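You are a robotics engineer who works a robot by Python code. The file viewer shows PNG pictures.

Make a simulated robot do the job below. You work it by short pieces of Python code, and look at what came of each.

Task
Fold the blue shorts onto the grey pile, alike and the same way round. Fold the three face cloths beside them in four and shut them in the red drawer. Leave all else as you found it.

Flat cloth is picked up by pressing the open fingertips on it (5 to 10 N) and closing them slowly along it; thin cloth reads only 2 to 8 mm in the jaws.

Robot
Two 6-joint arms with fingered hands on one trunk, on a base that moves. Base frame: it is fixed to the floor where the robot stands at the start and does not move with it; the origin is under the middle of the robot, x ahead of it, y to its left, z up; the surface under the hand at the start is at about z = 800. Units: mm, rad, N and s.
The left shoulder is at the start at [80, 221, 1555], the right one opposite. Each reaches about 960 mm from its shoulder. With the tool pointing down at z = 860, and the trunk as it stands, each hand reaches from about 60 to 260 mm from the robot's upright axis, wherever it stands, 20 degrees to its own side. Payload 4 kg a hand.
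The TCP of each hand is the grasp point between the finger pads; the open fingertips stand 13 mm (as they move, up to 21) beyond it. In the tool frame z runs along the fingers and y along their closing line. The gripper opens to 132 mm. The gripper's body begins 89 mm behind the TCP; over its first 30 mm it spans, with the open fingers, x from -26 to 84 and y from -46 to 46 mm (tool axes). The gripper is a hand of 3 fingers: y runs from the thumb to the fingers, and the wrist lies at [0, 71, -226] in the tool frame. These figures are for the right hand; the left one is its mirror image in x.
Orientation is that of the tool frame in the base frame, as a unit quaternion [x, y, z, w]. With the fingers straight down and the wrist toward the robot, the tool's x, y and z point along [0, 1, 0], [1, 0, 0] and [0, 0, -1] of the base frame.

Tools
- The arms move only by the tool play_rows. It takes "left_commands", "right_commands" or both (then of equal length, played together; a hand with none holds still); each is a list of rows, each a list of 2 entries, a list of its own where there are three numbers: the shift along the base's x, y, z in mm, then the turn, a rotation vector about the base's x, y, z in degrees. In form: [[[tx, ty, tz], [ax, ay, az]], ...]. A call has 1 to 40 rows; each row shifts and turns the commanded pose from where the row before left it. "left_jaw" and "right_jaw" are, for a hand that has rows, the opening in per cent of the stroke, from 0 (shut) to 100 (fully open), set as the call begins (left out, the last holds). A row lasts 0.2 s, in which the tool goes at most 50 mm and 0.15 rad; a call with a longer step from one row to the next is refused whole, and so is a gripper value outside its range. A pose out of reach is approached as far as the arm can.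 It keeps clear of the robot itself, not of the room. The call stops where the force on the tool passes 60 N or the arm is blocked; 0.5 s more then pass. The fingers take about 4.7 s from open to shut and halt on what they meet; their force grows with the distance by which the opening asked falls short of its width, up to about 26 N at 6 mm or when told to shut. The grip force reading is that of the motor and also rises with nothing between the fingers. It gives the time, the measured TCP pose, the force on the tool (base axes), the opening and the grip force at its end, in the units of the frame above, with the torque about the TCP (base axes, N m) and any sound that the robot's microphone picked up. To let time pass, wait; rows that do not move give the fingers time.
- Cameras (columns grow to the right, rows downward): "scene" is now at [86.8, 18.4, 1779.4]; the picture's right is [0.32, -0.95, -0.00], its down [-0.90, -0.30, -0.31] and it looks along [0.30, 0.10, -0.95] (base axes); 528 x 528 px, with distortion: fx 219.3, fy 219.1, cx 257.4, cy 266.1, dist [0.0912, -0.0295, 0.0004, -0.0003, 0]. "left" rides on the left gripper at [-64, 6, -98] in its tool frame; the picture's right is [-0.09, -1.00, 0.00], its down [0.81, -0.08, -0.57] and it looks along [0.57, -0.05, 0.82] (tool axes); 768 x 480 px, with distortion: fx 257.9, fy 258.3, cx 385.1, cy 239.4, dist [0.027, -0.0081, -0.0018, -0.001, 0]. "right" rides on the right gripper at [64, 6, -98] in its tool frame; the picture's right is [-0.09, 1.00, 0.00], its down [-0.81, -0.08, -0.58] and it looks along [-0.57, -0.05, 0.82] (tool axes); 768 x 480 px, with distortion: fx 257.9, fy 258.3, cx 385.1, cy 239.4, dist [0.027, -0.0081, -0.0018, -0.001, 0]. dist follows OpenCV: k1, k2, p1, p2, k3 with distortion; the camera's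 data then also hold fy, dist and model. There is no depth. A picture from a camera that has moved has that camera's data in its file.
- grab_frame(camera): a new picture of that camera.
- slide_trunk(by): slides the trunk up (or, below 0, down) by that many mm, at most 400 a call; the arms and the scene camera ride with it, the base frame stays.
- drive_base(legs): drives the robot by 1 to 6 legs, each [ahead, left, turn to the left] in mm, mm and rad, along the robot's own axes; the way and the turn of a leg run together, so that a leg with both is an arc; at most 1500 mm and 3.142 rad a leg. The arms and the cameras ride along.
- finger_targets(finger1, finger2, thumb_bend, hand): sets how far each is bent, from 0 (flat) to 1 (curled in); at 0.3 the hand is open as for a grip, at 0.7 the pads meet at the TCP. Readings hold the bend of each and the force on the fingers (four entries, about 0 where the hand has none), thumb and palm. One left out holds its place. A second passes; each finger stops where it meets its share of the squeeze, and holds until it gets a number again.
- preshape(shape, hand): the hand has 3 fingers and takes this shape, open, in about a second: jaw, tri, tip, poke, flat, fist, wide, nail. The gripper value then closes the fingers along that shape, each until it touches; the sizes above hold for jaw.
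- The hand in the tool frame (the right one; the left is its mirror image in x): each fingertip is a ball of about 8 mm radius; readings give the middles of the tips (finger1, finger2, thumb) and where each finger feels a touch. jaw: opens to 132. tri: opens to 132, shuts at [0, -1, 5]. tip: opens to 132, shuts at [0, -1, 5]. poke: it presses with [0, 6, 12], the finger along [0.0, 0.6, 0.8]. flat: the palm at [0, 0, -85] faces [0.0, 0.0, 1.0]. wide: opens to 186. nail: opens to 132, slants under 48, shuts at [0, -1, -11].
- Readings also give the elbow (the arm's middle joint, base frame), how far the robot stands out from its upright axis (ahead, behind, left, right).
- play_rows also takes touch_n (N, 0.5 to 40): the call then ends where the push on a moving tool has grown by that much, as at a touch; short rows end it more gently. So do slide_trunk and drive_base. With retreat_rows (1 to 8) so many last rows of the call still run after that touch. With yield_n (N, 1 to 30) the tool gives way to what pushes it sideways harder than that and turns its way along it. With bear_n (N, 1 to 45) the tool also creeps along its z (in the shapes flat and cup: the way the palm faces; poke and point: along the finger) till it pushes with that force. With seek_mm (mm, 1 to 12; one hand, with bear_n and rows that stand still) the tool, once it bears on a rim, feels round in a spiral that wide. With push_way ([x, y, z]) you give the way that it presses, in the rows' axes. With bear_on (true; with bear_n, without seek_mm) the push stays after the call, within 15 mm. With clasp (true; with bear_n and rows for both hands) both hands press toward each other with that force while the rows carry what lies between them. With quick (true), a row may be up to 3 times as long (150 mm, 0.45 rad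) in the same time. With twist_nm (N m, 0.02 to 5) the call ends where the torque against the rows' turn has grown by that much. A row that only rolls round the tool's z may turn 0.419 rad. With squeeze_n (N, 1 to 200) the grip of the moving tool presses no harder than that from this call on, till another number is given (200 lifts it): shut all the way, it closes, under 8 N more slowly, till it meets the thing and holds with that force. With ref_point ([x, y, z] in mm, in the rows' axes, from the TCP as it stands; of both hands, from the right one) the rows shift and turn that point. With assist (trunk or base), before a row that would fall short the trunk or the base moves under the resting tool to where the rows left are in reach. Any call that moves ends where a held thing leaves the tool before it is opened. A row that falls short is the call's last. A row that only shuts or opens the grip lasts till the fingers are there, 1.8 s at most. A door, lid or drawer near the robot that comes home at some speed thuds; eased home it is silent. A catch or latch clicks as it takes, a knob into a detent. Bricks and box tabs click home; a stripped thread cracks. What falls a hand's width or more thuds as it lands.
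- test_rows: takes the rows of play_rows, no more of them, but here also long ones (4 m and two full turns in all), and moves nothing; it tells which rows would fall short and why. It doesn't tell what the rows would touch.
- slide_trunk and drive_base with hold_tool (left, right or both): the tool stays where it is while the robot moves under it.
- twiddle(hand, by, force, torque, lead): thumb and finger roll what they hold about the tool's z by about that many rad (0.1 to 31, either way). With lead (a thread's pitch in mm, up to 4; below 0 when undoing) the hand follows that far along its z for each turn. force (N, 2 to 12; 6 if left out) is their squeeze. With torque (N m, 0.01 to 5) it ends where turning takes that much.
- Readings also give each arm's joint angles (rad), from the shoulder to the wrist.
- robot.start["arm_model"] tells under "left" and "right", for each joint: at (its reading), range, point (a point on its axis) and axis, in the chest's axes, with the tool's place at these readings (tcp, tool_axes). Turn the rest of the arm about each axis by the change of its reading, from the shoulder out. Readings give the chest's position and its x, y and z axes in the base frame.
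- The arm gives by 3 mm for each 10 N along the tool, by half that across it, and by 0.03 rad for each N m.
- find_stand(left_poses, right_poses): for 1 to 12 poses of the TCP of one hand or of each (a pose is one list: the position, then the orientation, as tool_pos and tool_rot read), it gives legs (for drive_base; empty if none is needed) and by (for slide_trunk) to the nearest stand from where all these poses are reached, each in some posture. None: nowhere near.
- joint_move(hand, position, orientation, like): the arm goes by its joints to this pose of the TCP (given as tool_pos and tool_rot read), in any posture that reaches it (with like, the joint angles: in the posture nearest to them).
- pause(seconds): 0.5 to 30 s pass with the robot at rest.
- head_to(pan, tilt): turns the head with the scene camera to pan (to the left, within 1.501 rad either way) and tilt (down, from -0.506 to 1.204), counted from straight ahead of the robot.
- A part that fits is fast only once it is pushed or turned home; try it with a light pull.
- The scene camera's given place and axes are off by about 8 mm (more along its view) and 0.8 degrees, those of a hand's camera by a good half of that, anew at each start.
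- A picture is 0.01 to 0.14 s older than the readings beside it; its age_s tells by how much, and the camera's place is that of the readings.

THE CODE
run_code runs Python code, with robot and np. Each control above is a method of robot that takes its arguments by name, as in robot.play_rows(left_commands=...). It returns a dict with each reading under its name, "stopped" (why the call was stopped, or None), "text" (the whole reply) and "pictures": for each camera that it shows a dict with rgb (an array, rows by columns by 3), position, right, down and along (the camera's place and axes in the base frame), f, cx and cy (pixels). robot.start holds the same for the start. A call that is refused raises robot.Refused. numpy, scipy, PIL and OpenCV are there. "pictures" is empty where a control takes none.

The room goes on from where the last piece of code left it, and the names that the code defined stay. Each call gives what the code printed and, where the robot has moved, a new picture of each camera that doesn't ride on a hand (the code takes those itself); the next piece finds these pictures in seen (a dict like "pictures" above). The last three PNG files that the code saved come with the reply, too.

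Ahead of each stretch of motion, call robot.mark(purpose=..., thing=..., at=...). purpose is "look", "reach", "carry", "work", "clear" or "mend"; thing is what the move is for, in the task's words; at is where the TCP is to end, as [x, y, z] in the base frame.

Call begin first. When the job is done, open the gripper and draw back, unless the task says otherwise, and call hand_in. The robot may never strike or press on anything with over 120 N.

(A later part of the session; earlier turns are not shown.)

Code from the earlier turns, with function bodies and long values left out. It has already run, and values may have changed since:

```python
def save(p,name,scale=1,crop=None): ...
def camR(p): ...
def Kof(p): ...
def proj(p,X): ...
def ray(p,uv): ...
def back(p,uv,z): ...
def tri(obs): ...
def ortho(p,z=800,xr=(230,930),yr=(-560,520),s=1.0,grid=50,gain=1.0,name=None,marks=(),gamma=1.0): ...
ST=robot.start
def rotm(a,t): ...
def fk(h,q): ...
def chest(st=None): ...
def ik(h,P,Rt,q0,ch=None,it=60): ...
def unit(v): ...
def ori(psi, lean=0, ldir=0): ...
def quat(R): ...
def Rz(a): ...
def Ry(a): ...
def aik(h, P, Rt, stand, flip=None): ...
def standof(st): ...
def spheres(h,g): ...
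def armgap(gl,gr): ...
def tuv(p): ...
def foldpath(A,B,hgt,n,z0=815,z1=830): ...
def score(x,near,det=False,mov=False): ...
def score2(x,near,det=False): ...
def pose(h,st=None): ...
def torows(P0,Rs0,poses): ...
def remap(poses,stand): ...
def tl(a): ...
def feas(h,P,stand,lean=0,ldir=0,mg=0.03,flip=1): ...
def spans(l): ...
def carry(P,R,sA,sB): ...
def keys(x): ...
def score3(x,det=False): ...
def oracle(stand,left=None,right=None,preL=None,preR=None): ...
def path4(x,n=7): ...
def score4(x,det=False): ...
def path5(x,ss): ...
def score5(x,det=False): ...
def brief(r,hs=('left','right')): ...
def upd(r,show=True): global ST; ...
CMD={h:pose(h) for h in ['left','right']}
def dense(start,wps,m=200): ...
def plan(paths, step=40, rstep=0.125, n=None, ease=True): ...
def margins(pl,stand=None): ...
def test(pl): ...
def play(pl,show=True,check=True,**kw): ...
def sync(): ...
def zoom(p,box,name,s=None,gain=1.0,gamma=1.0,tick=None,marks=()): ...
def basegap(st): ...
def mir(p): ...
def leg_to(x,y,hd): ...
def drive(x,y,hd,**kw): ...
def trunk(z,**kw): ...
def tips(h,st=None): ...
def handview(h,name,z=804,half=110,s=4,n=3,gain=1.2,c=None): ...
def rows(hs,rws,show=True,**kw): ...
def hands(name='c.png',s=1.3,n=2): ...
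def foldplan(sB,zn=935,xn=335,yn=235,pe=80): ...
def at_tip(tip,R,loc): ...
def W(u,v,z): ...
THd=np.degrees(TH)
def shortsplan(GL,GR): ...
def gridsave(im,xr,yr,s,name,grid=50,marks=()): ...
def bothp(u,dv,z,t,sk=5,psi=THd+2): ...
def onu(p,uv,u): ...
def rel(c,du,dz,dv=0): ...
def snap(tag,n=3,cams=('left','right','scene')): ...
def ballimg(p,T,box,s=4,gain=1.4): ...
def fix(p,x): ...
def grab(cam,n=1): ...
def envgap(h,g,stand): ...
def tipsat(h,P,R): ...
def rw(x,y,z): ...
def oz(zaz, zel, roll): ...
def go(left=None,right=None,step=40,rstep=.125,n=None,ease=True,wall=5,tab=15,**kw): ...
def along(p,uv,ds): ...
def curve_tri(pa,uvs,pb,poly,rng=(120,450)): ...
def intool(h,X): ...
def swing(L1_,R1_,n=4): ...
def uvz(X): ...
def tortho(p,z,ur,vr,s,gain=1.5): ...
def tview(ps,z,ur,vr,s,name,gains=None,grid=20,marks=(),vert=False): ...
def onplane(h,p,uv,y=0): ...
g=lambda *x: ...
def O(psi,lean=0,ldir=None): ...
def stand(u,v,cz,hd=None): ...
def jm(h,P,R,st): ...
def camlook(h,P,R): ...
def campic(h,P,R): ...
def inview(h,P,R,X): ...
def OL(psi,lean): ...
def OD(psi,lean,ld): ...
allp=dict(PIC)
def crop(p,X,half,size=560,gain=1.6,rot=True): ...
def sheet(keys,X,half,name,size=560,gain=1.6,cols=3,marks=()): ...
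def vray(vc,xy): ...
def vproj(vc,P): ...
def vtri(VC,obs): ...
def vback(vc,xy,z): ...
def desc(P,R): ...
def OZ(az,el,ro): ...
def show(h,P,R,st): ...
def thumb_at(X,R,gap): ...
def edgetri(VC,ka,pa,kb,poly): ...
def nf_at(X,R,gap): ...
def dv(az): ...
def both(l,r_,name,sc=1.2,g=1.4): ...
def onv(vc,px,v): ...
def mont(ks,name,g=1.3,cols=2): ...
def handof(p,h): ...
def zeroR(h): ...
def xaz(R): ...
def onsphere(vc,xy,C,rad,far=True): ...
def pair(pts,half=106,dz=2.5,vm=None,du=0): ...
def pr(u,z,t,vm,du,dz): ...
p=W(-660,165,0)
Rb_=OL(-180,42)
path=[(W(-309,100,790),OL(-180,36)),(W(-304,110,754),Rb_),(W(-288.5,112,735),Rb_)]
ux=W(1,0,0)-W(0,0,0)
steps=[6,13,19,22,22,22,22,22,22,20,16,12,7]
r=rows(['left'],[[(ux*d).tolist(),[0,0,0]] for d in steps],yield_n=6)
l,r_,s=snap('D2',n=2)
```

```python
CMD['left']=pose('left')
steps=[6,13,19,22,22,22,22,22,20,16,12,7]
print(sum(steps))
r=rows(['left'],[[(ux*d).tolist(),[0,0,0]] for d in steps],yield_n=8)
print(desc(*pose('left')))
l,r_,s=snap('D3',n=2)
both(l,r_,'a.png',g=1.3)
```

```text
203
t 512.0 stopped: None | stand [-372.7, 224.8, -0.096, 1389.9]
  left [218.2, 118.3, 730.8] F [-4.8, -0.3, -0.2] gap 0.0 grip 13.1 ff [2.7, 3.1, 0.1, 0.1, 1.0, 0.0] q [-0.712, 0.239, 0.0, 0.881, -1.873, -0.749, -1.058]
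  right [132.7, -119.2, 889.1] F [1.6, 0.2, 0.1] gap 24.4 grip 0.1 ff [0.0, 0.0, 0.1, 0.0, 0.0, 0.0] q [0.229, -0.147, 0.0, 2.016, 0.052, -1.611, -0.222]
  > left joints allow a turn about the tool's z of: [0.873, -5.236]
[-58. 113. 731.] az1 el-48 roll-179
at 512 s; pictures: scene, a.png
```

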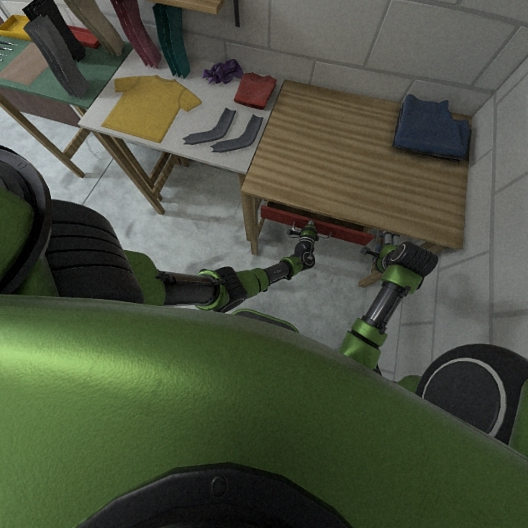

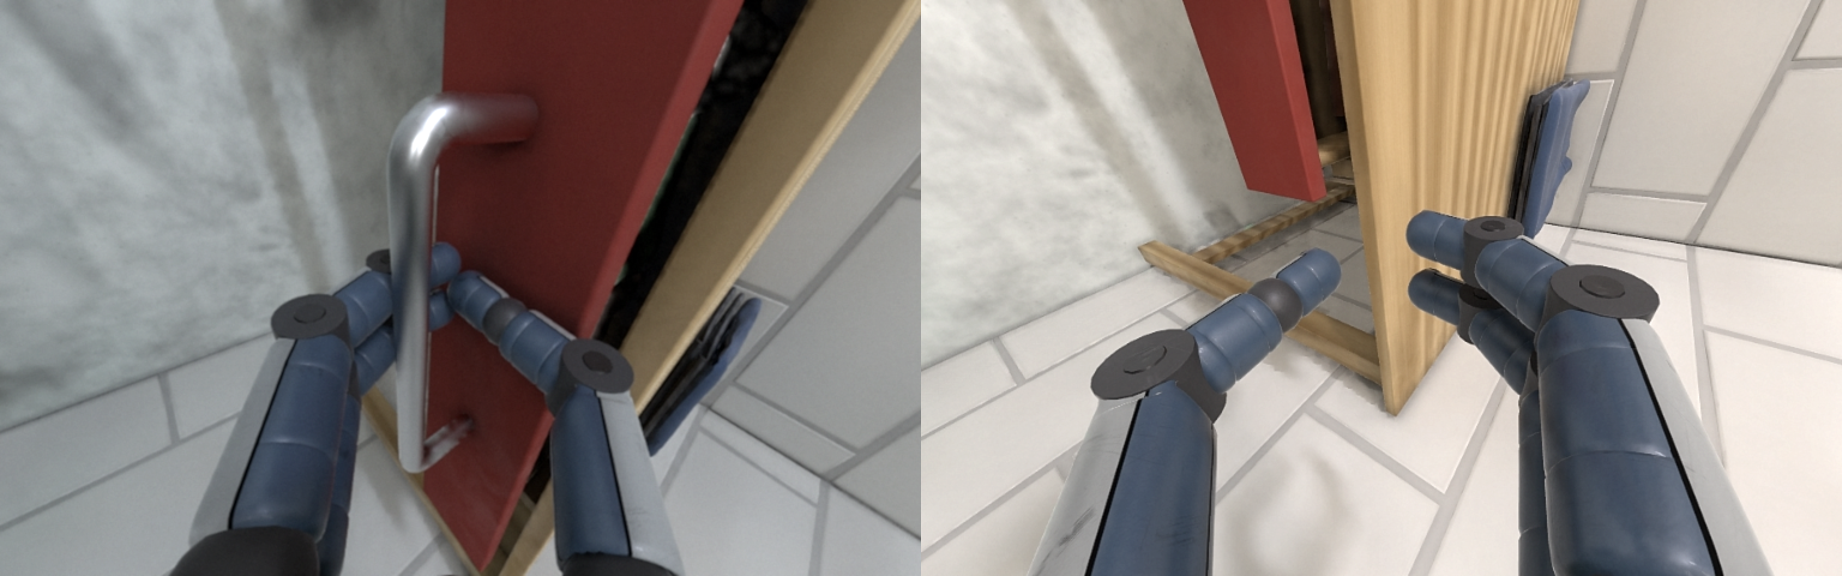

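```python
r=upd(robot.slide_trunk(by=-45,hold_tool='left'));sync()
P_,R_=pose('left');print(desc(P_,R_))
bar=W(-81,113,736); bar=bar+(uvz(P_)[0]+58)*ux
def about(P,R,ln,du):
    Rn=OL(-180,ln); return (bar+du*ux+Rn@R.T@(P-bar),Rn)
path=[about(P_,R_,49,10),about(P_,R_,56,22)]
for p_ in path+[about(P_,R_,56,52)]: show('left',*p_,standof(ST))
r=go(left=path,tab=-50,step=8,rstep=.06,yield_n=8)
print(desc(*pose('left')))
l,r_,s=snap('D4',n=2)
both(l,r_,'a.png',g=1.3)
```

```text
t 513.6 stopped: None | stand [-372.1, 224.9, -0.096, 1344.7]
  left [218.9, 118.0, 730.3] F [-2.7, 0.9, -7.9] gap 0.0 grip 14.8 ff [4.0, 4.2, 0.1, 0.1, 0.0, 0.0] q [-0.712, 0.164, 0.0, 1.131, -1.684, -0.712, -1.311]
  right [133.0, -119.2, 844.1] F [1.4, 0.6, 0.3] gap 24.4 grip 0.1 ff [0.0, 0.0, 0.0, 0.1, 0.1, 0.1] q [0.23, -0.147, 0.0, 2.018, 0.054, -1.611, -0.222]
[-57. 113. 730.] az1 el-48 roll-179
left [-47. 113. 733.] az0 el-41 roll-180 jm 0.57 [-0.71  0.19  0.    1.02 -1.94 -0.77 -1.06] [ 74. 519.  77.]
left [-34. 113. 736.] az-0 el-34 roll-180 jm 0.37 [-0.7   0.25  0.    0.86 -2.16 -0.89 -0.84] [ 70. 519.  78.]
left [ -4. 113. 736.] az-0 el-34 roll-180 jm 0.23 [-0.66  0.34  0.    0.72 -2.23 -0.89 -0.76] [ 40. 519.  84.]
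{'left': {'jm': 0.37, 'tab': 70, 'wall': 517, 'dq': 0.09}, 'gap': 116, 'n': 7}
t 515.7 stopped: None | stand [-372.5, 224.8, -0.096, 1344.8]
  left [240.4, 115.6, 736.1] F [-4.8, 0.0, -6.5] gap 0.0 grip 3.3 ff [2.8, 3.9, 0.1, 0.0, 0.0, 0.0] q [-0.71, 0.237, 0.0, 0.876, -2.157, -0.888, -0.852]
  right [132.7, -119.3, 844.1] F [1.7, 0.6, 0.1] gap 24.4 grip 0.0 ff [0.1, 0.0, 0.0, 0.0, 0.1, 0.1] q [0.23, -0.148, 0.0, 2.016, 0.054, -1.611, -0.222]
  > left joints allow a turn about the tool's z of: [0.873, -4.887]
[-36. 113. 736.] az-0 el-34 roll-180
at 516 s; pictures: scene, a.png
```

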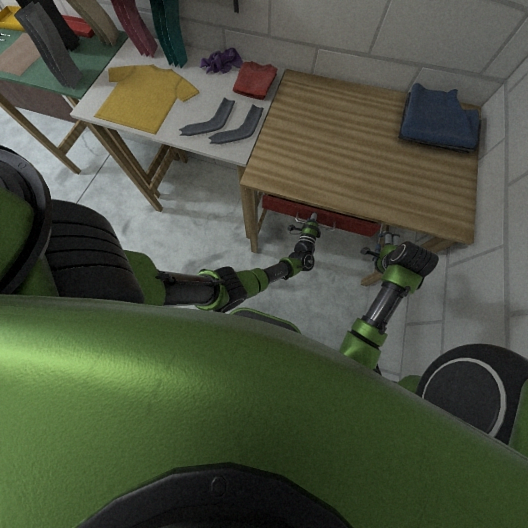

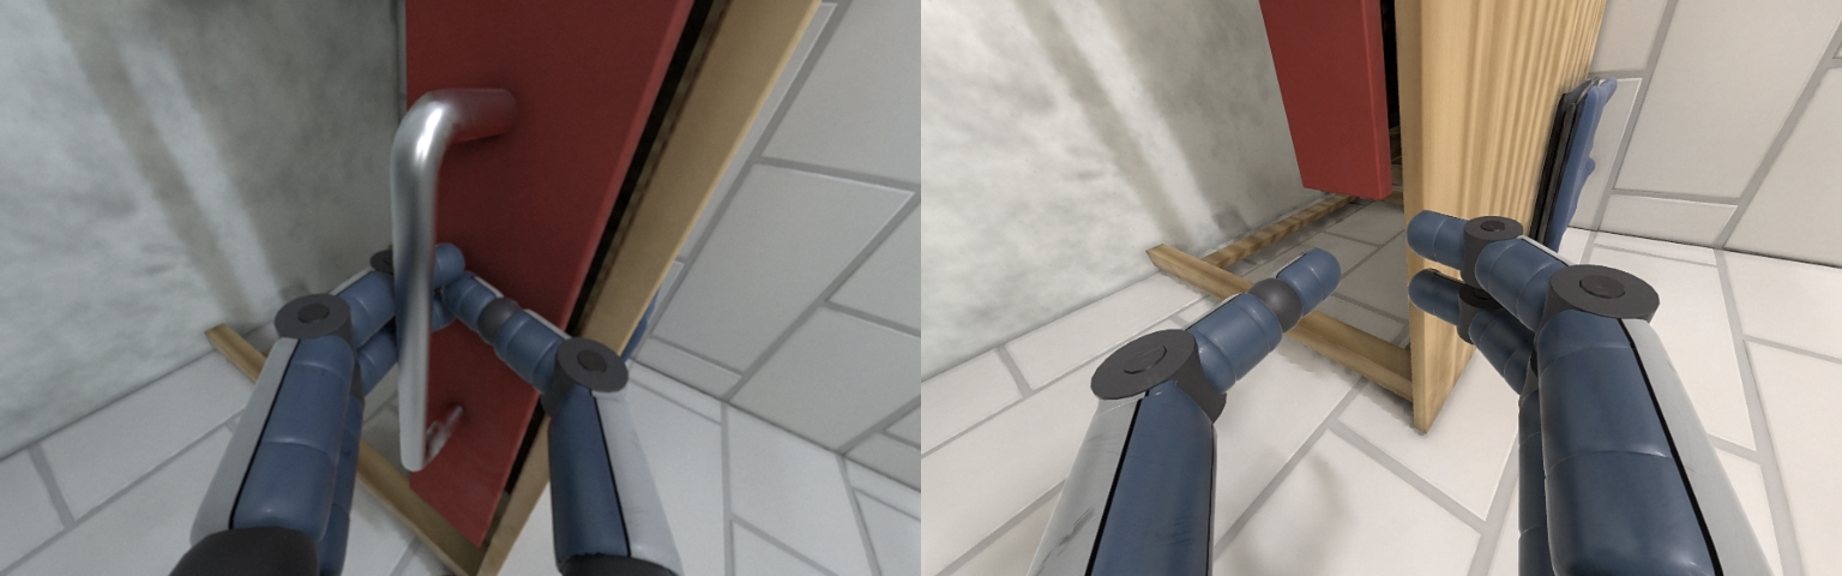

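```python
r=rows(['left'],[[(ux*3).tolist(),[0,0,0]]]*11,touch_n=8)
print(desc(*pose('left'))); print([x for x in r['text'].split('\n') if 'sound' in x.lower() or 'heard' in x.lower() or 'touch' in x.lower()])
l,r_,s=snap('D5',n=2)
both(l,r_,'a.png',g=1.3)
tview([r_,l],777,(-70,40),(-180,200),2.4,'b.png',gains=[1.2,1.4],vert=True)
```

```text
t 518.4 stopped: stopped in row 11 (left hand): the force on the tool changed by as much as was asked; the commanded pose now lies on the row's line, as far along as the tool got | stand [-371.6, 224.7, -0.096, 1344.8]
  left [266.2, 112.9, 734.9] F [-2.1, 0.6, -6.9] gap 0.0 grip 15.2 ff [3.1, 4.2, 0.0, 0.0, 0.1, 0.0] q [-0.674, 0.318, 0.0, 0.754, -2.222, -0.887, -0.778]
  right [133.4, -119.3, 843.7] F [1.4, 0.4, 0.2] gap 24.4 grip 0.0 ff [0.0, 0.0, 0.0, 0.0, 0.0, 0.0] q [0.23, -0.147, 0.0, 2.016, 0.054, -1.611, -0.222]
  > left joints allow a turn about the tool's z of: [0.698, -4.887]
  > heard: thud
  > stopped in row 11 (left hand): the force on the tool changed by as much as was asked; the commanded pose now lies on the row's line, as far along as the tool got
[-10. 112. 735.] az-0 el-34 roll-180
['left_touch: [[-12.2, 21.4, -22.9], [12.5, 21.4, -21.9], -]', 'heard: thud']
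at 518 s; pictures: scene, a.png, b.png
```

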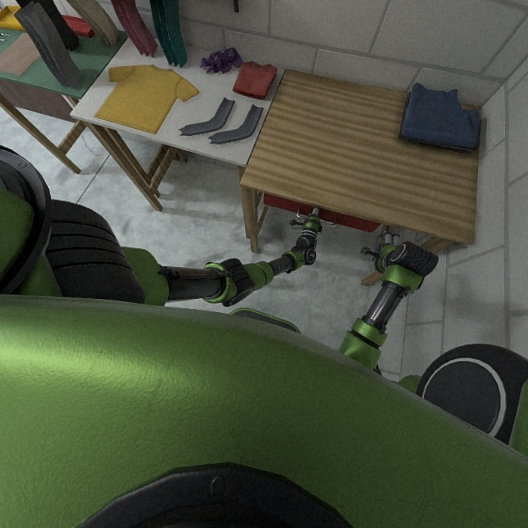

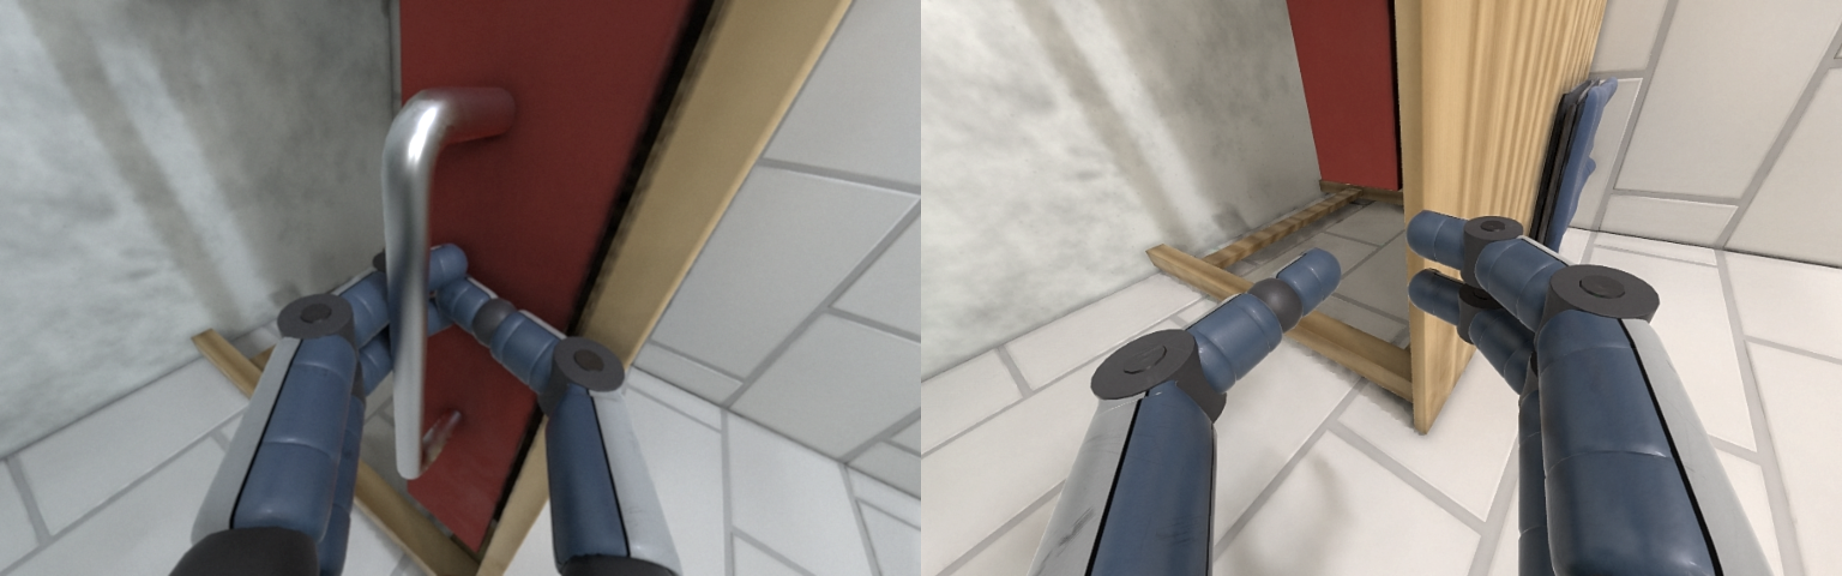

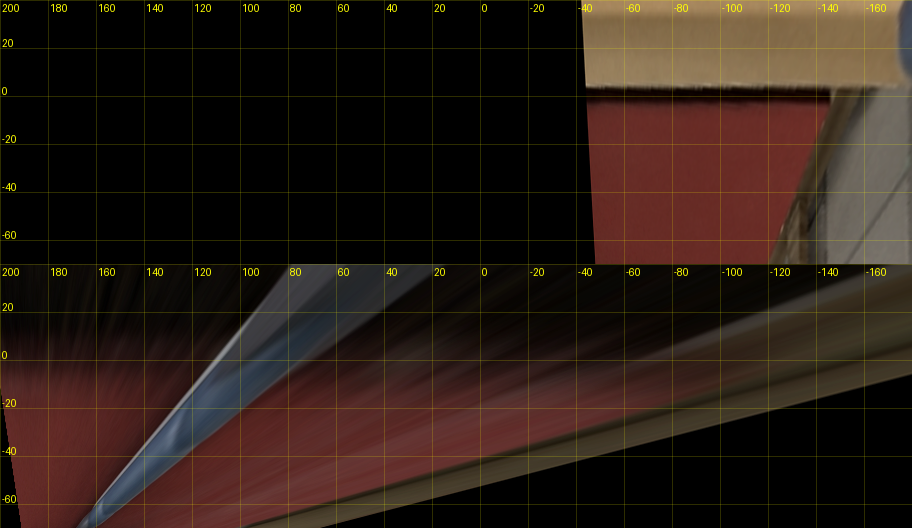

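```python
P_,R_=pose('left');CMD['left']=(P_,R_)
Pe=W(-190,215,850)
robot.mark(purpose='clear',thing='red drawer handle',at=Pe.tolist())
y_,z_=R_[:,1],R_[:,2]
r=rows(['left'],[[(y_*a-z_*b).tolist(),[0,0,0]] for a,b in [(2,1.5),(3,1.5),(3,1.5),(3,1),(2,.5),(0,0)]],left_jaw=30,squeeze_n=200)
P_,R_=pose('left');print(desc(P_,R_))
l,r_,s=snap('D6',n=1)
both(l,r_,'a.png',g=1.3)
```

```text
t 520.3 stopped: None | stand [-374.8, 225.1, -0.096, 1344.7]
  left [247.1, 114.6, 728.5] F [-16.9, 2.5, -4.4] gap 40.9 grip 0.1 ff [0.1, 0.1, 0.0, 0.1, 18.2, 0.1] q [-0.7, 0.284, 0.0, 0.78, -2.196, -0.906, -0.794]
  right [132.0, -119.1, 844.4] F [1.8, 0.5, 0.0] gap 24.4 grip 0.1 ff [0.0, 0.0, 0.0, 0.0, 0.0, 0.0] q [0.229, -0.145, 0.0, 2.014, 0.052, -1.611, -0.222]
  > left joints allow a turn about the tool's z of: [0.698, -4.887]
[-29. 112. 728.] az-0 el-34 roll-180
at 520 s; pictures: scene, a.png
```

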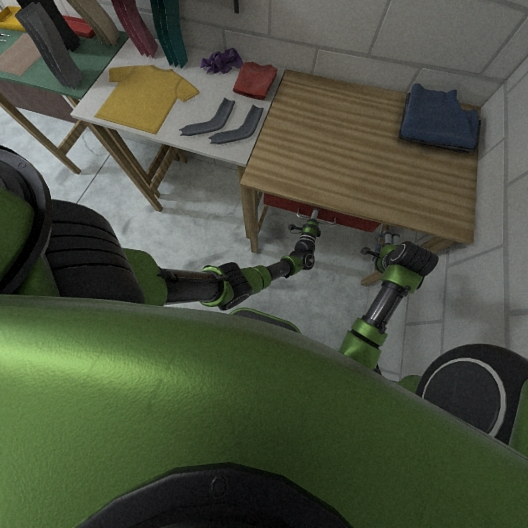

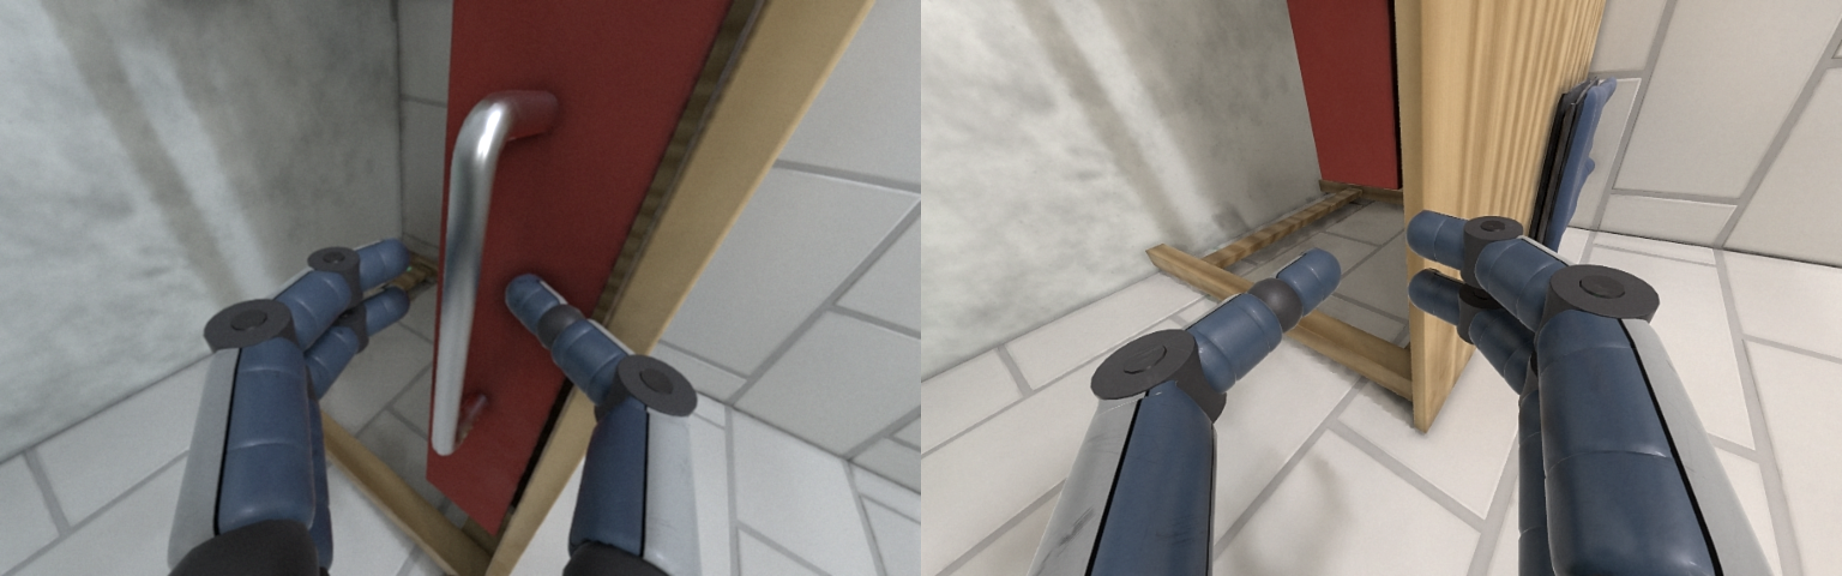

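```python
P_,R_=pose('left');CMD['left']=(P_,R_);z_=R_[:,2]
path=[(P_-40*z_,R_),(P_-95*z_+np.array([0,8,8]),OL(-180,53)),(W(-165,165,850),OL(-180,45))]
r=go(left=path,tab=-50,step=28)
print(desc(*pose('left')),desc(*pose('right')))
l,r_,s=snap('D7',n=3)
both(l,r_,'a.png',g=1.3)
save(s,'b.png',2)
tview([s],820,(330,720),(-480,-80),2.2,'c.png',gains=[1.9])
```

```text
{'left': {'jm': 0.37, 'tab': 74, 'wall': 518, 'dq': 0.16}, 'gap': 116, 'n': 9}
t 522.8 stopped: None | stand [-373.4, 225.3, -0.096, 1344.8]
  left [123.3, 180.1, 851.5] F [0.8, 0.2, 0.1] gap 40.5 grip 0.0 ff [0.0, 0.0, 0.0, 0.0, 0.0, 0.0] q [-0.808, -0.209, 0.0, 1.864, -1.375, -0.826, -1.768]
  right [132.8, -119.0, 844.1] F [1.5, 0.4, 0.0] gap 24.4 grip 0.0 ff [0.0, 0.0, 0.0, 0.0, 0.0, 0.0] q [0.229, -0.145, 0.0, 2.014, 0.052, -1.611, -0.222]
  > left joints allow a turn about the tool's z of: [0.524, -5.236]
[-158.  166.  852.] az0 el-45 roll-180 [-120. -131.  844.] az-0 el-35 roll-0
at 523 s; pictures: scene, a.png, b.png, c.png
```

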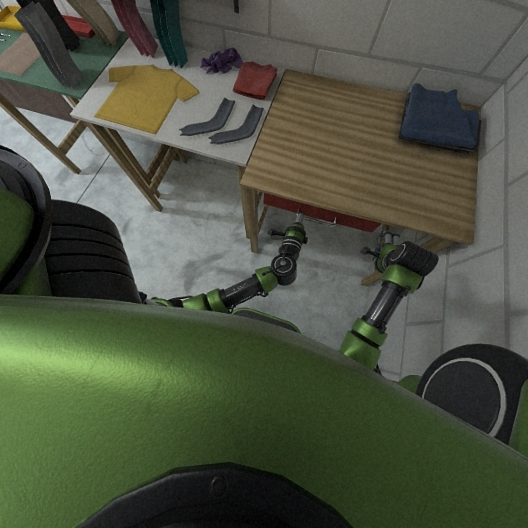

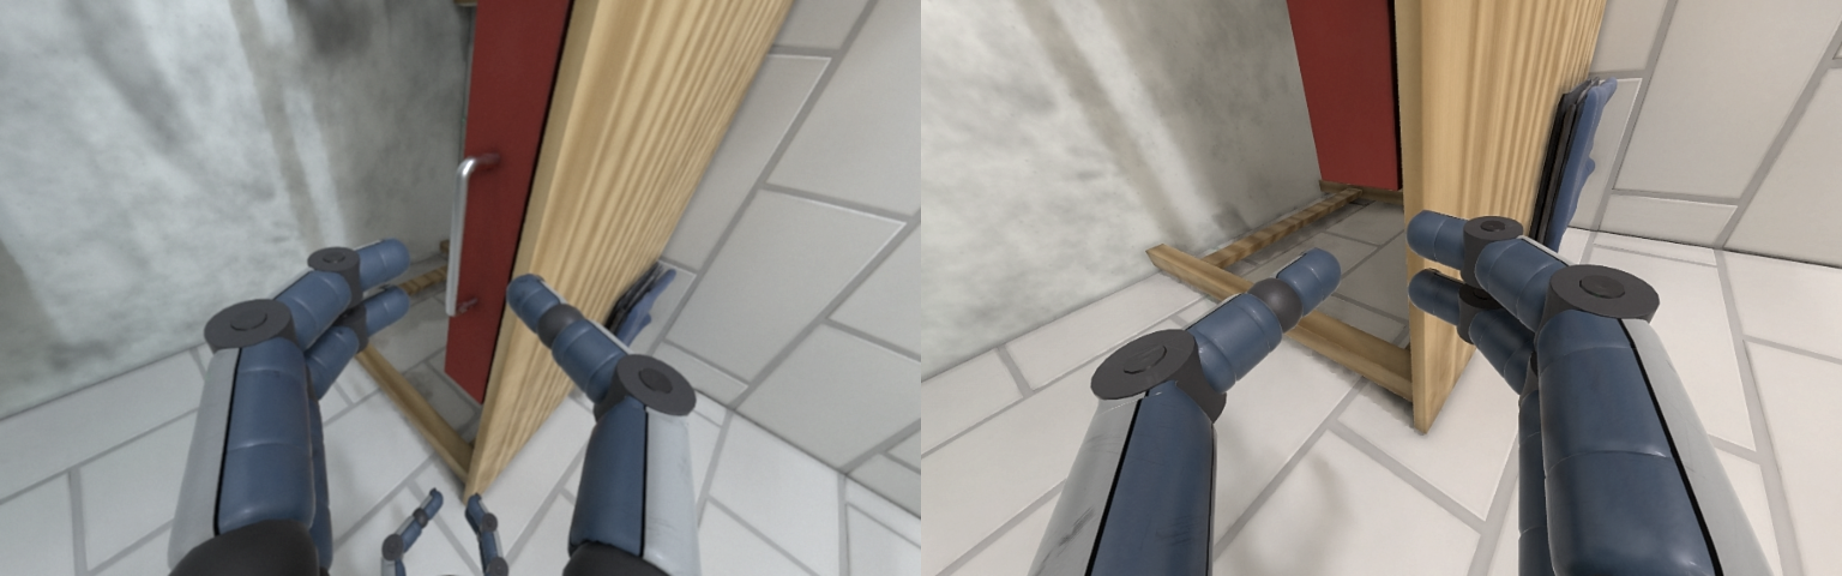

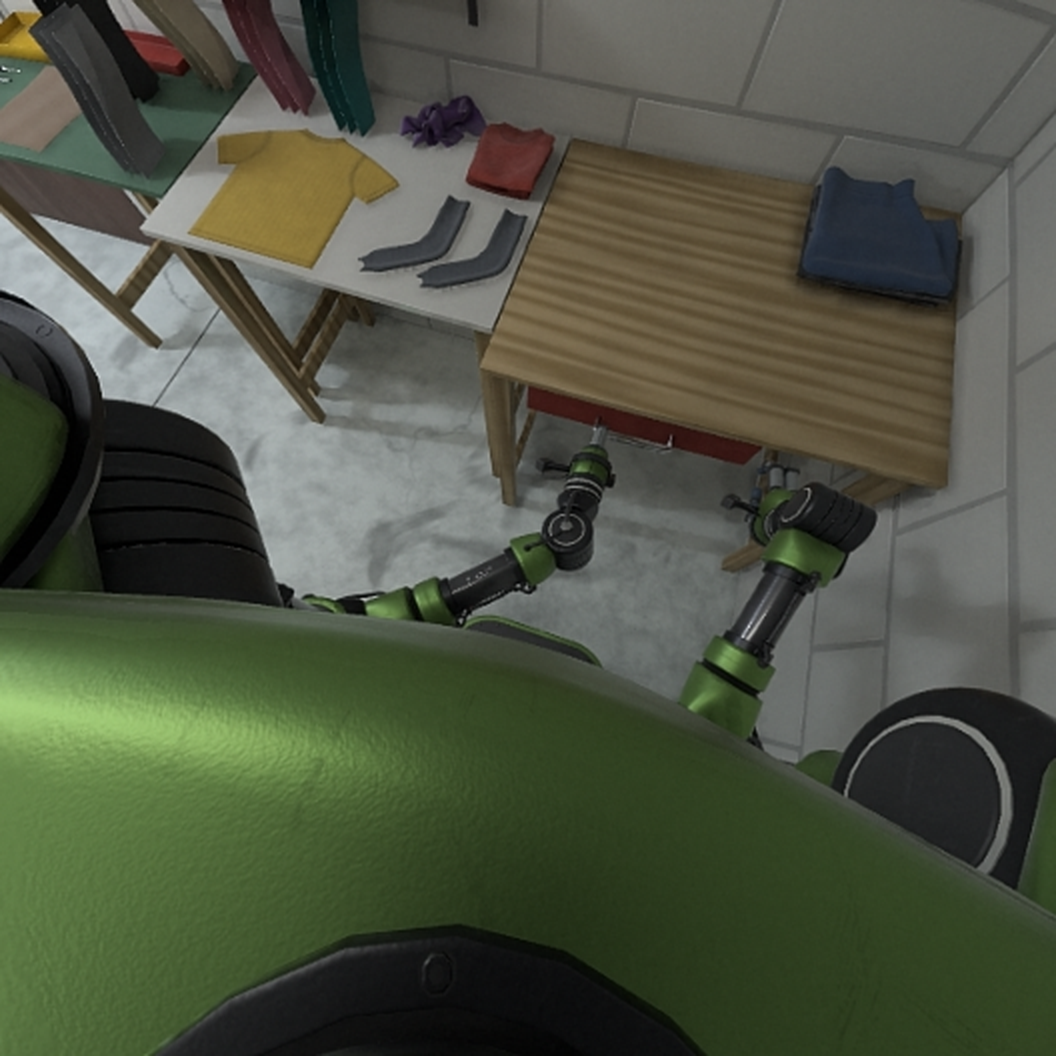

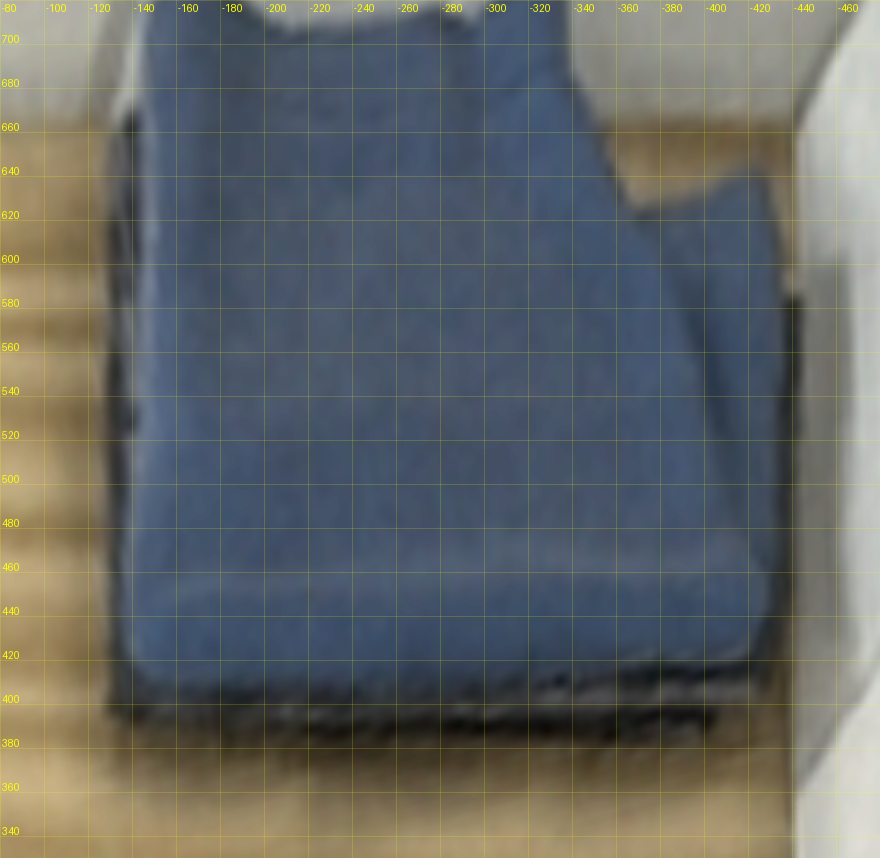

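```python
tview([allp['S0c'],s],805,(-60,760),(-500,1300),0.85,'a.png',gains=[1.6,1.6],grid=100,vert=True)
print(desc(*pose('left')),ST['left_finger_gap'],desc(*pose('right')),ST['right_finger_gap'])
```

```text
[-158.  166.  852.] az0 el-45 roll-180 40.5 [-120. -131.  844.] az-0 el-35 roll-0 24.4
at 523 s; pictures: a.png
```

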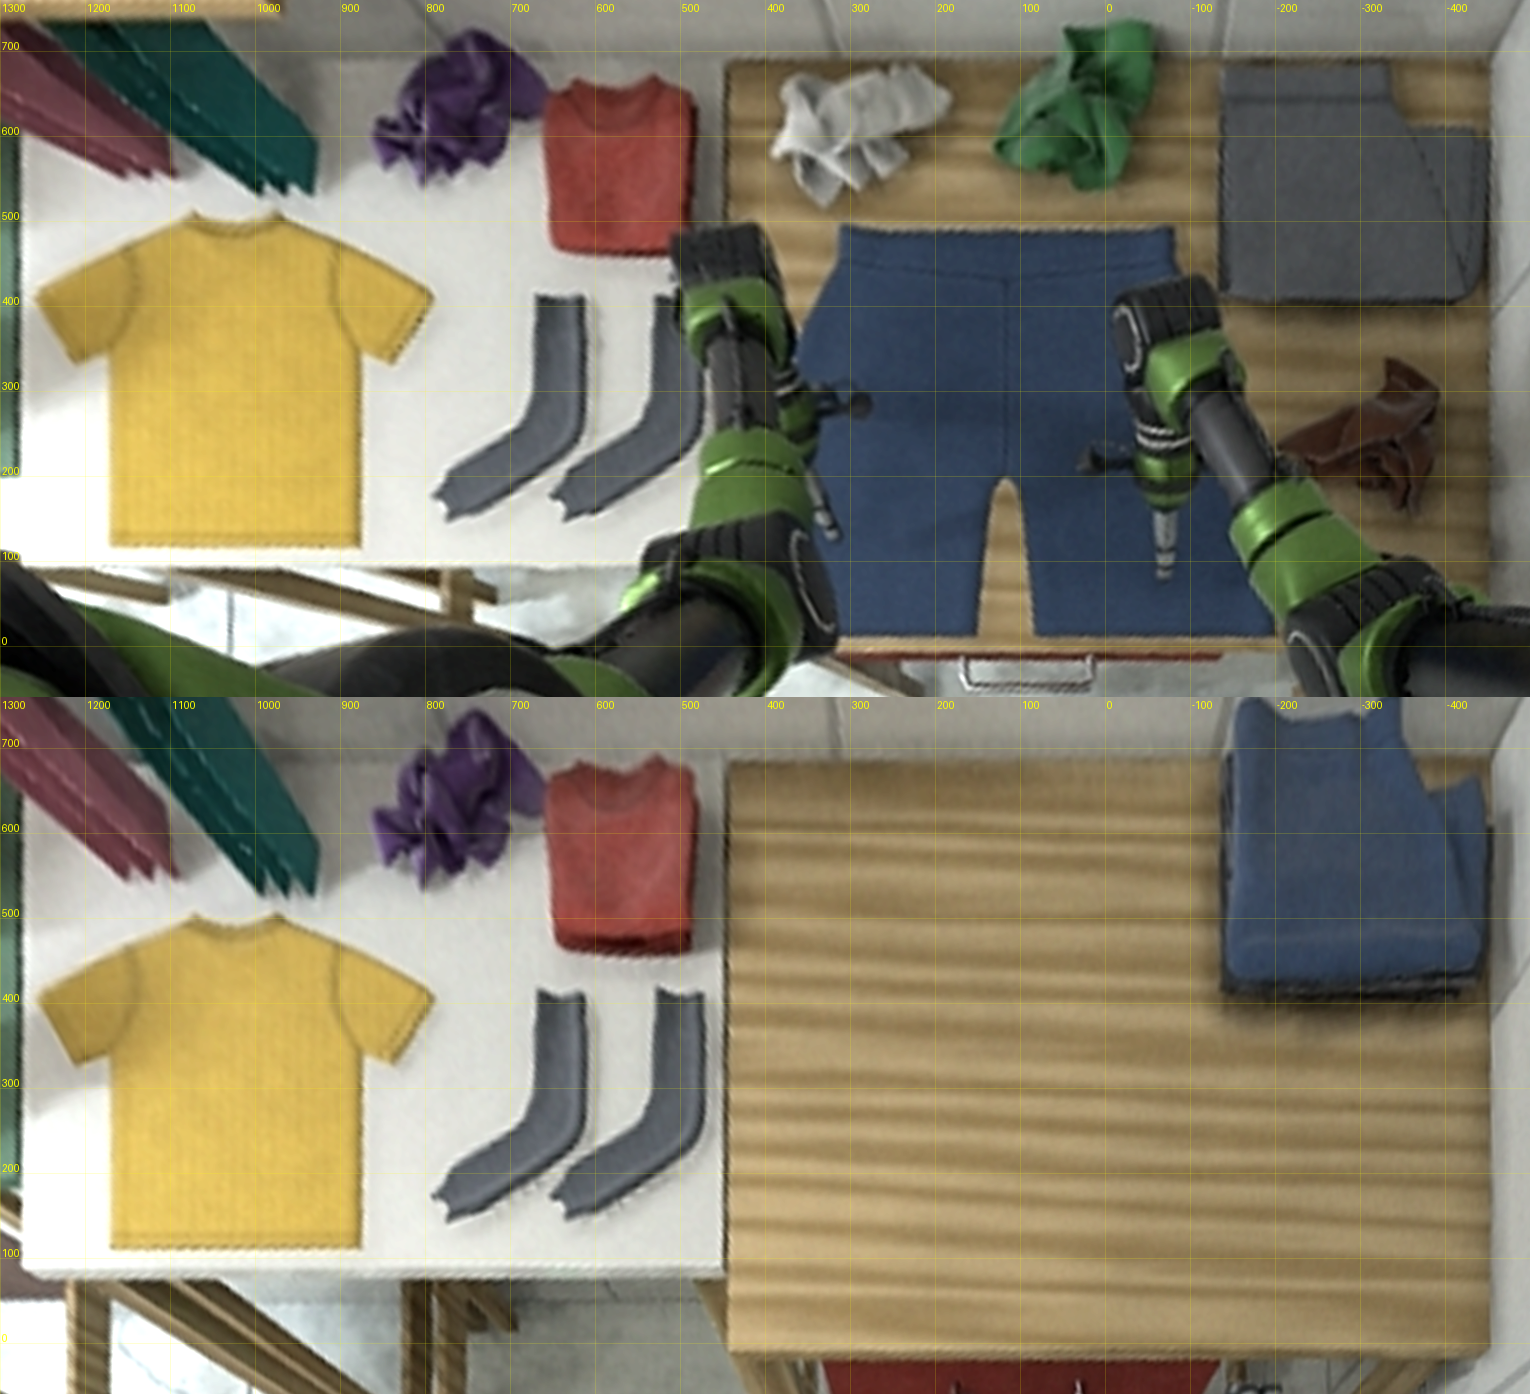

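Request:
hand_in()

```text
Handed in.
```

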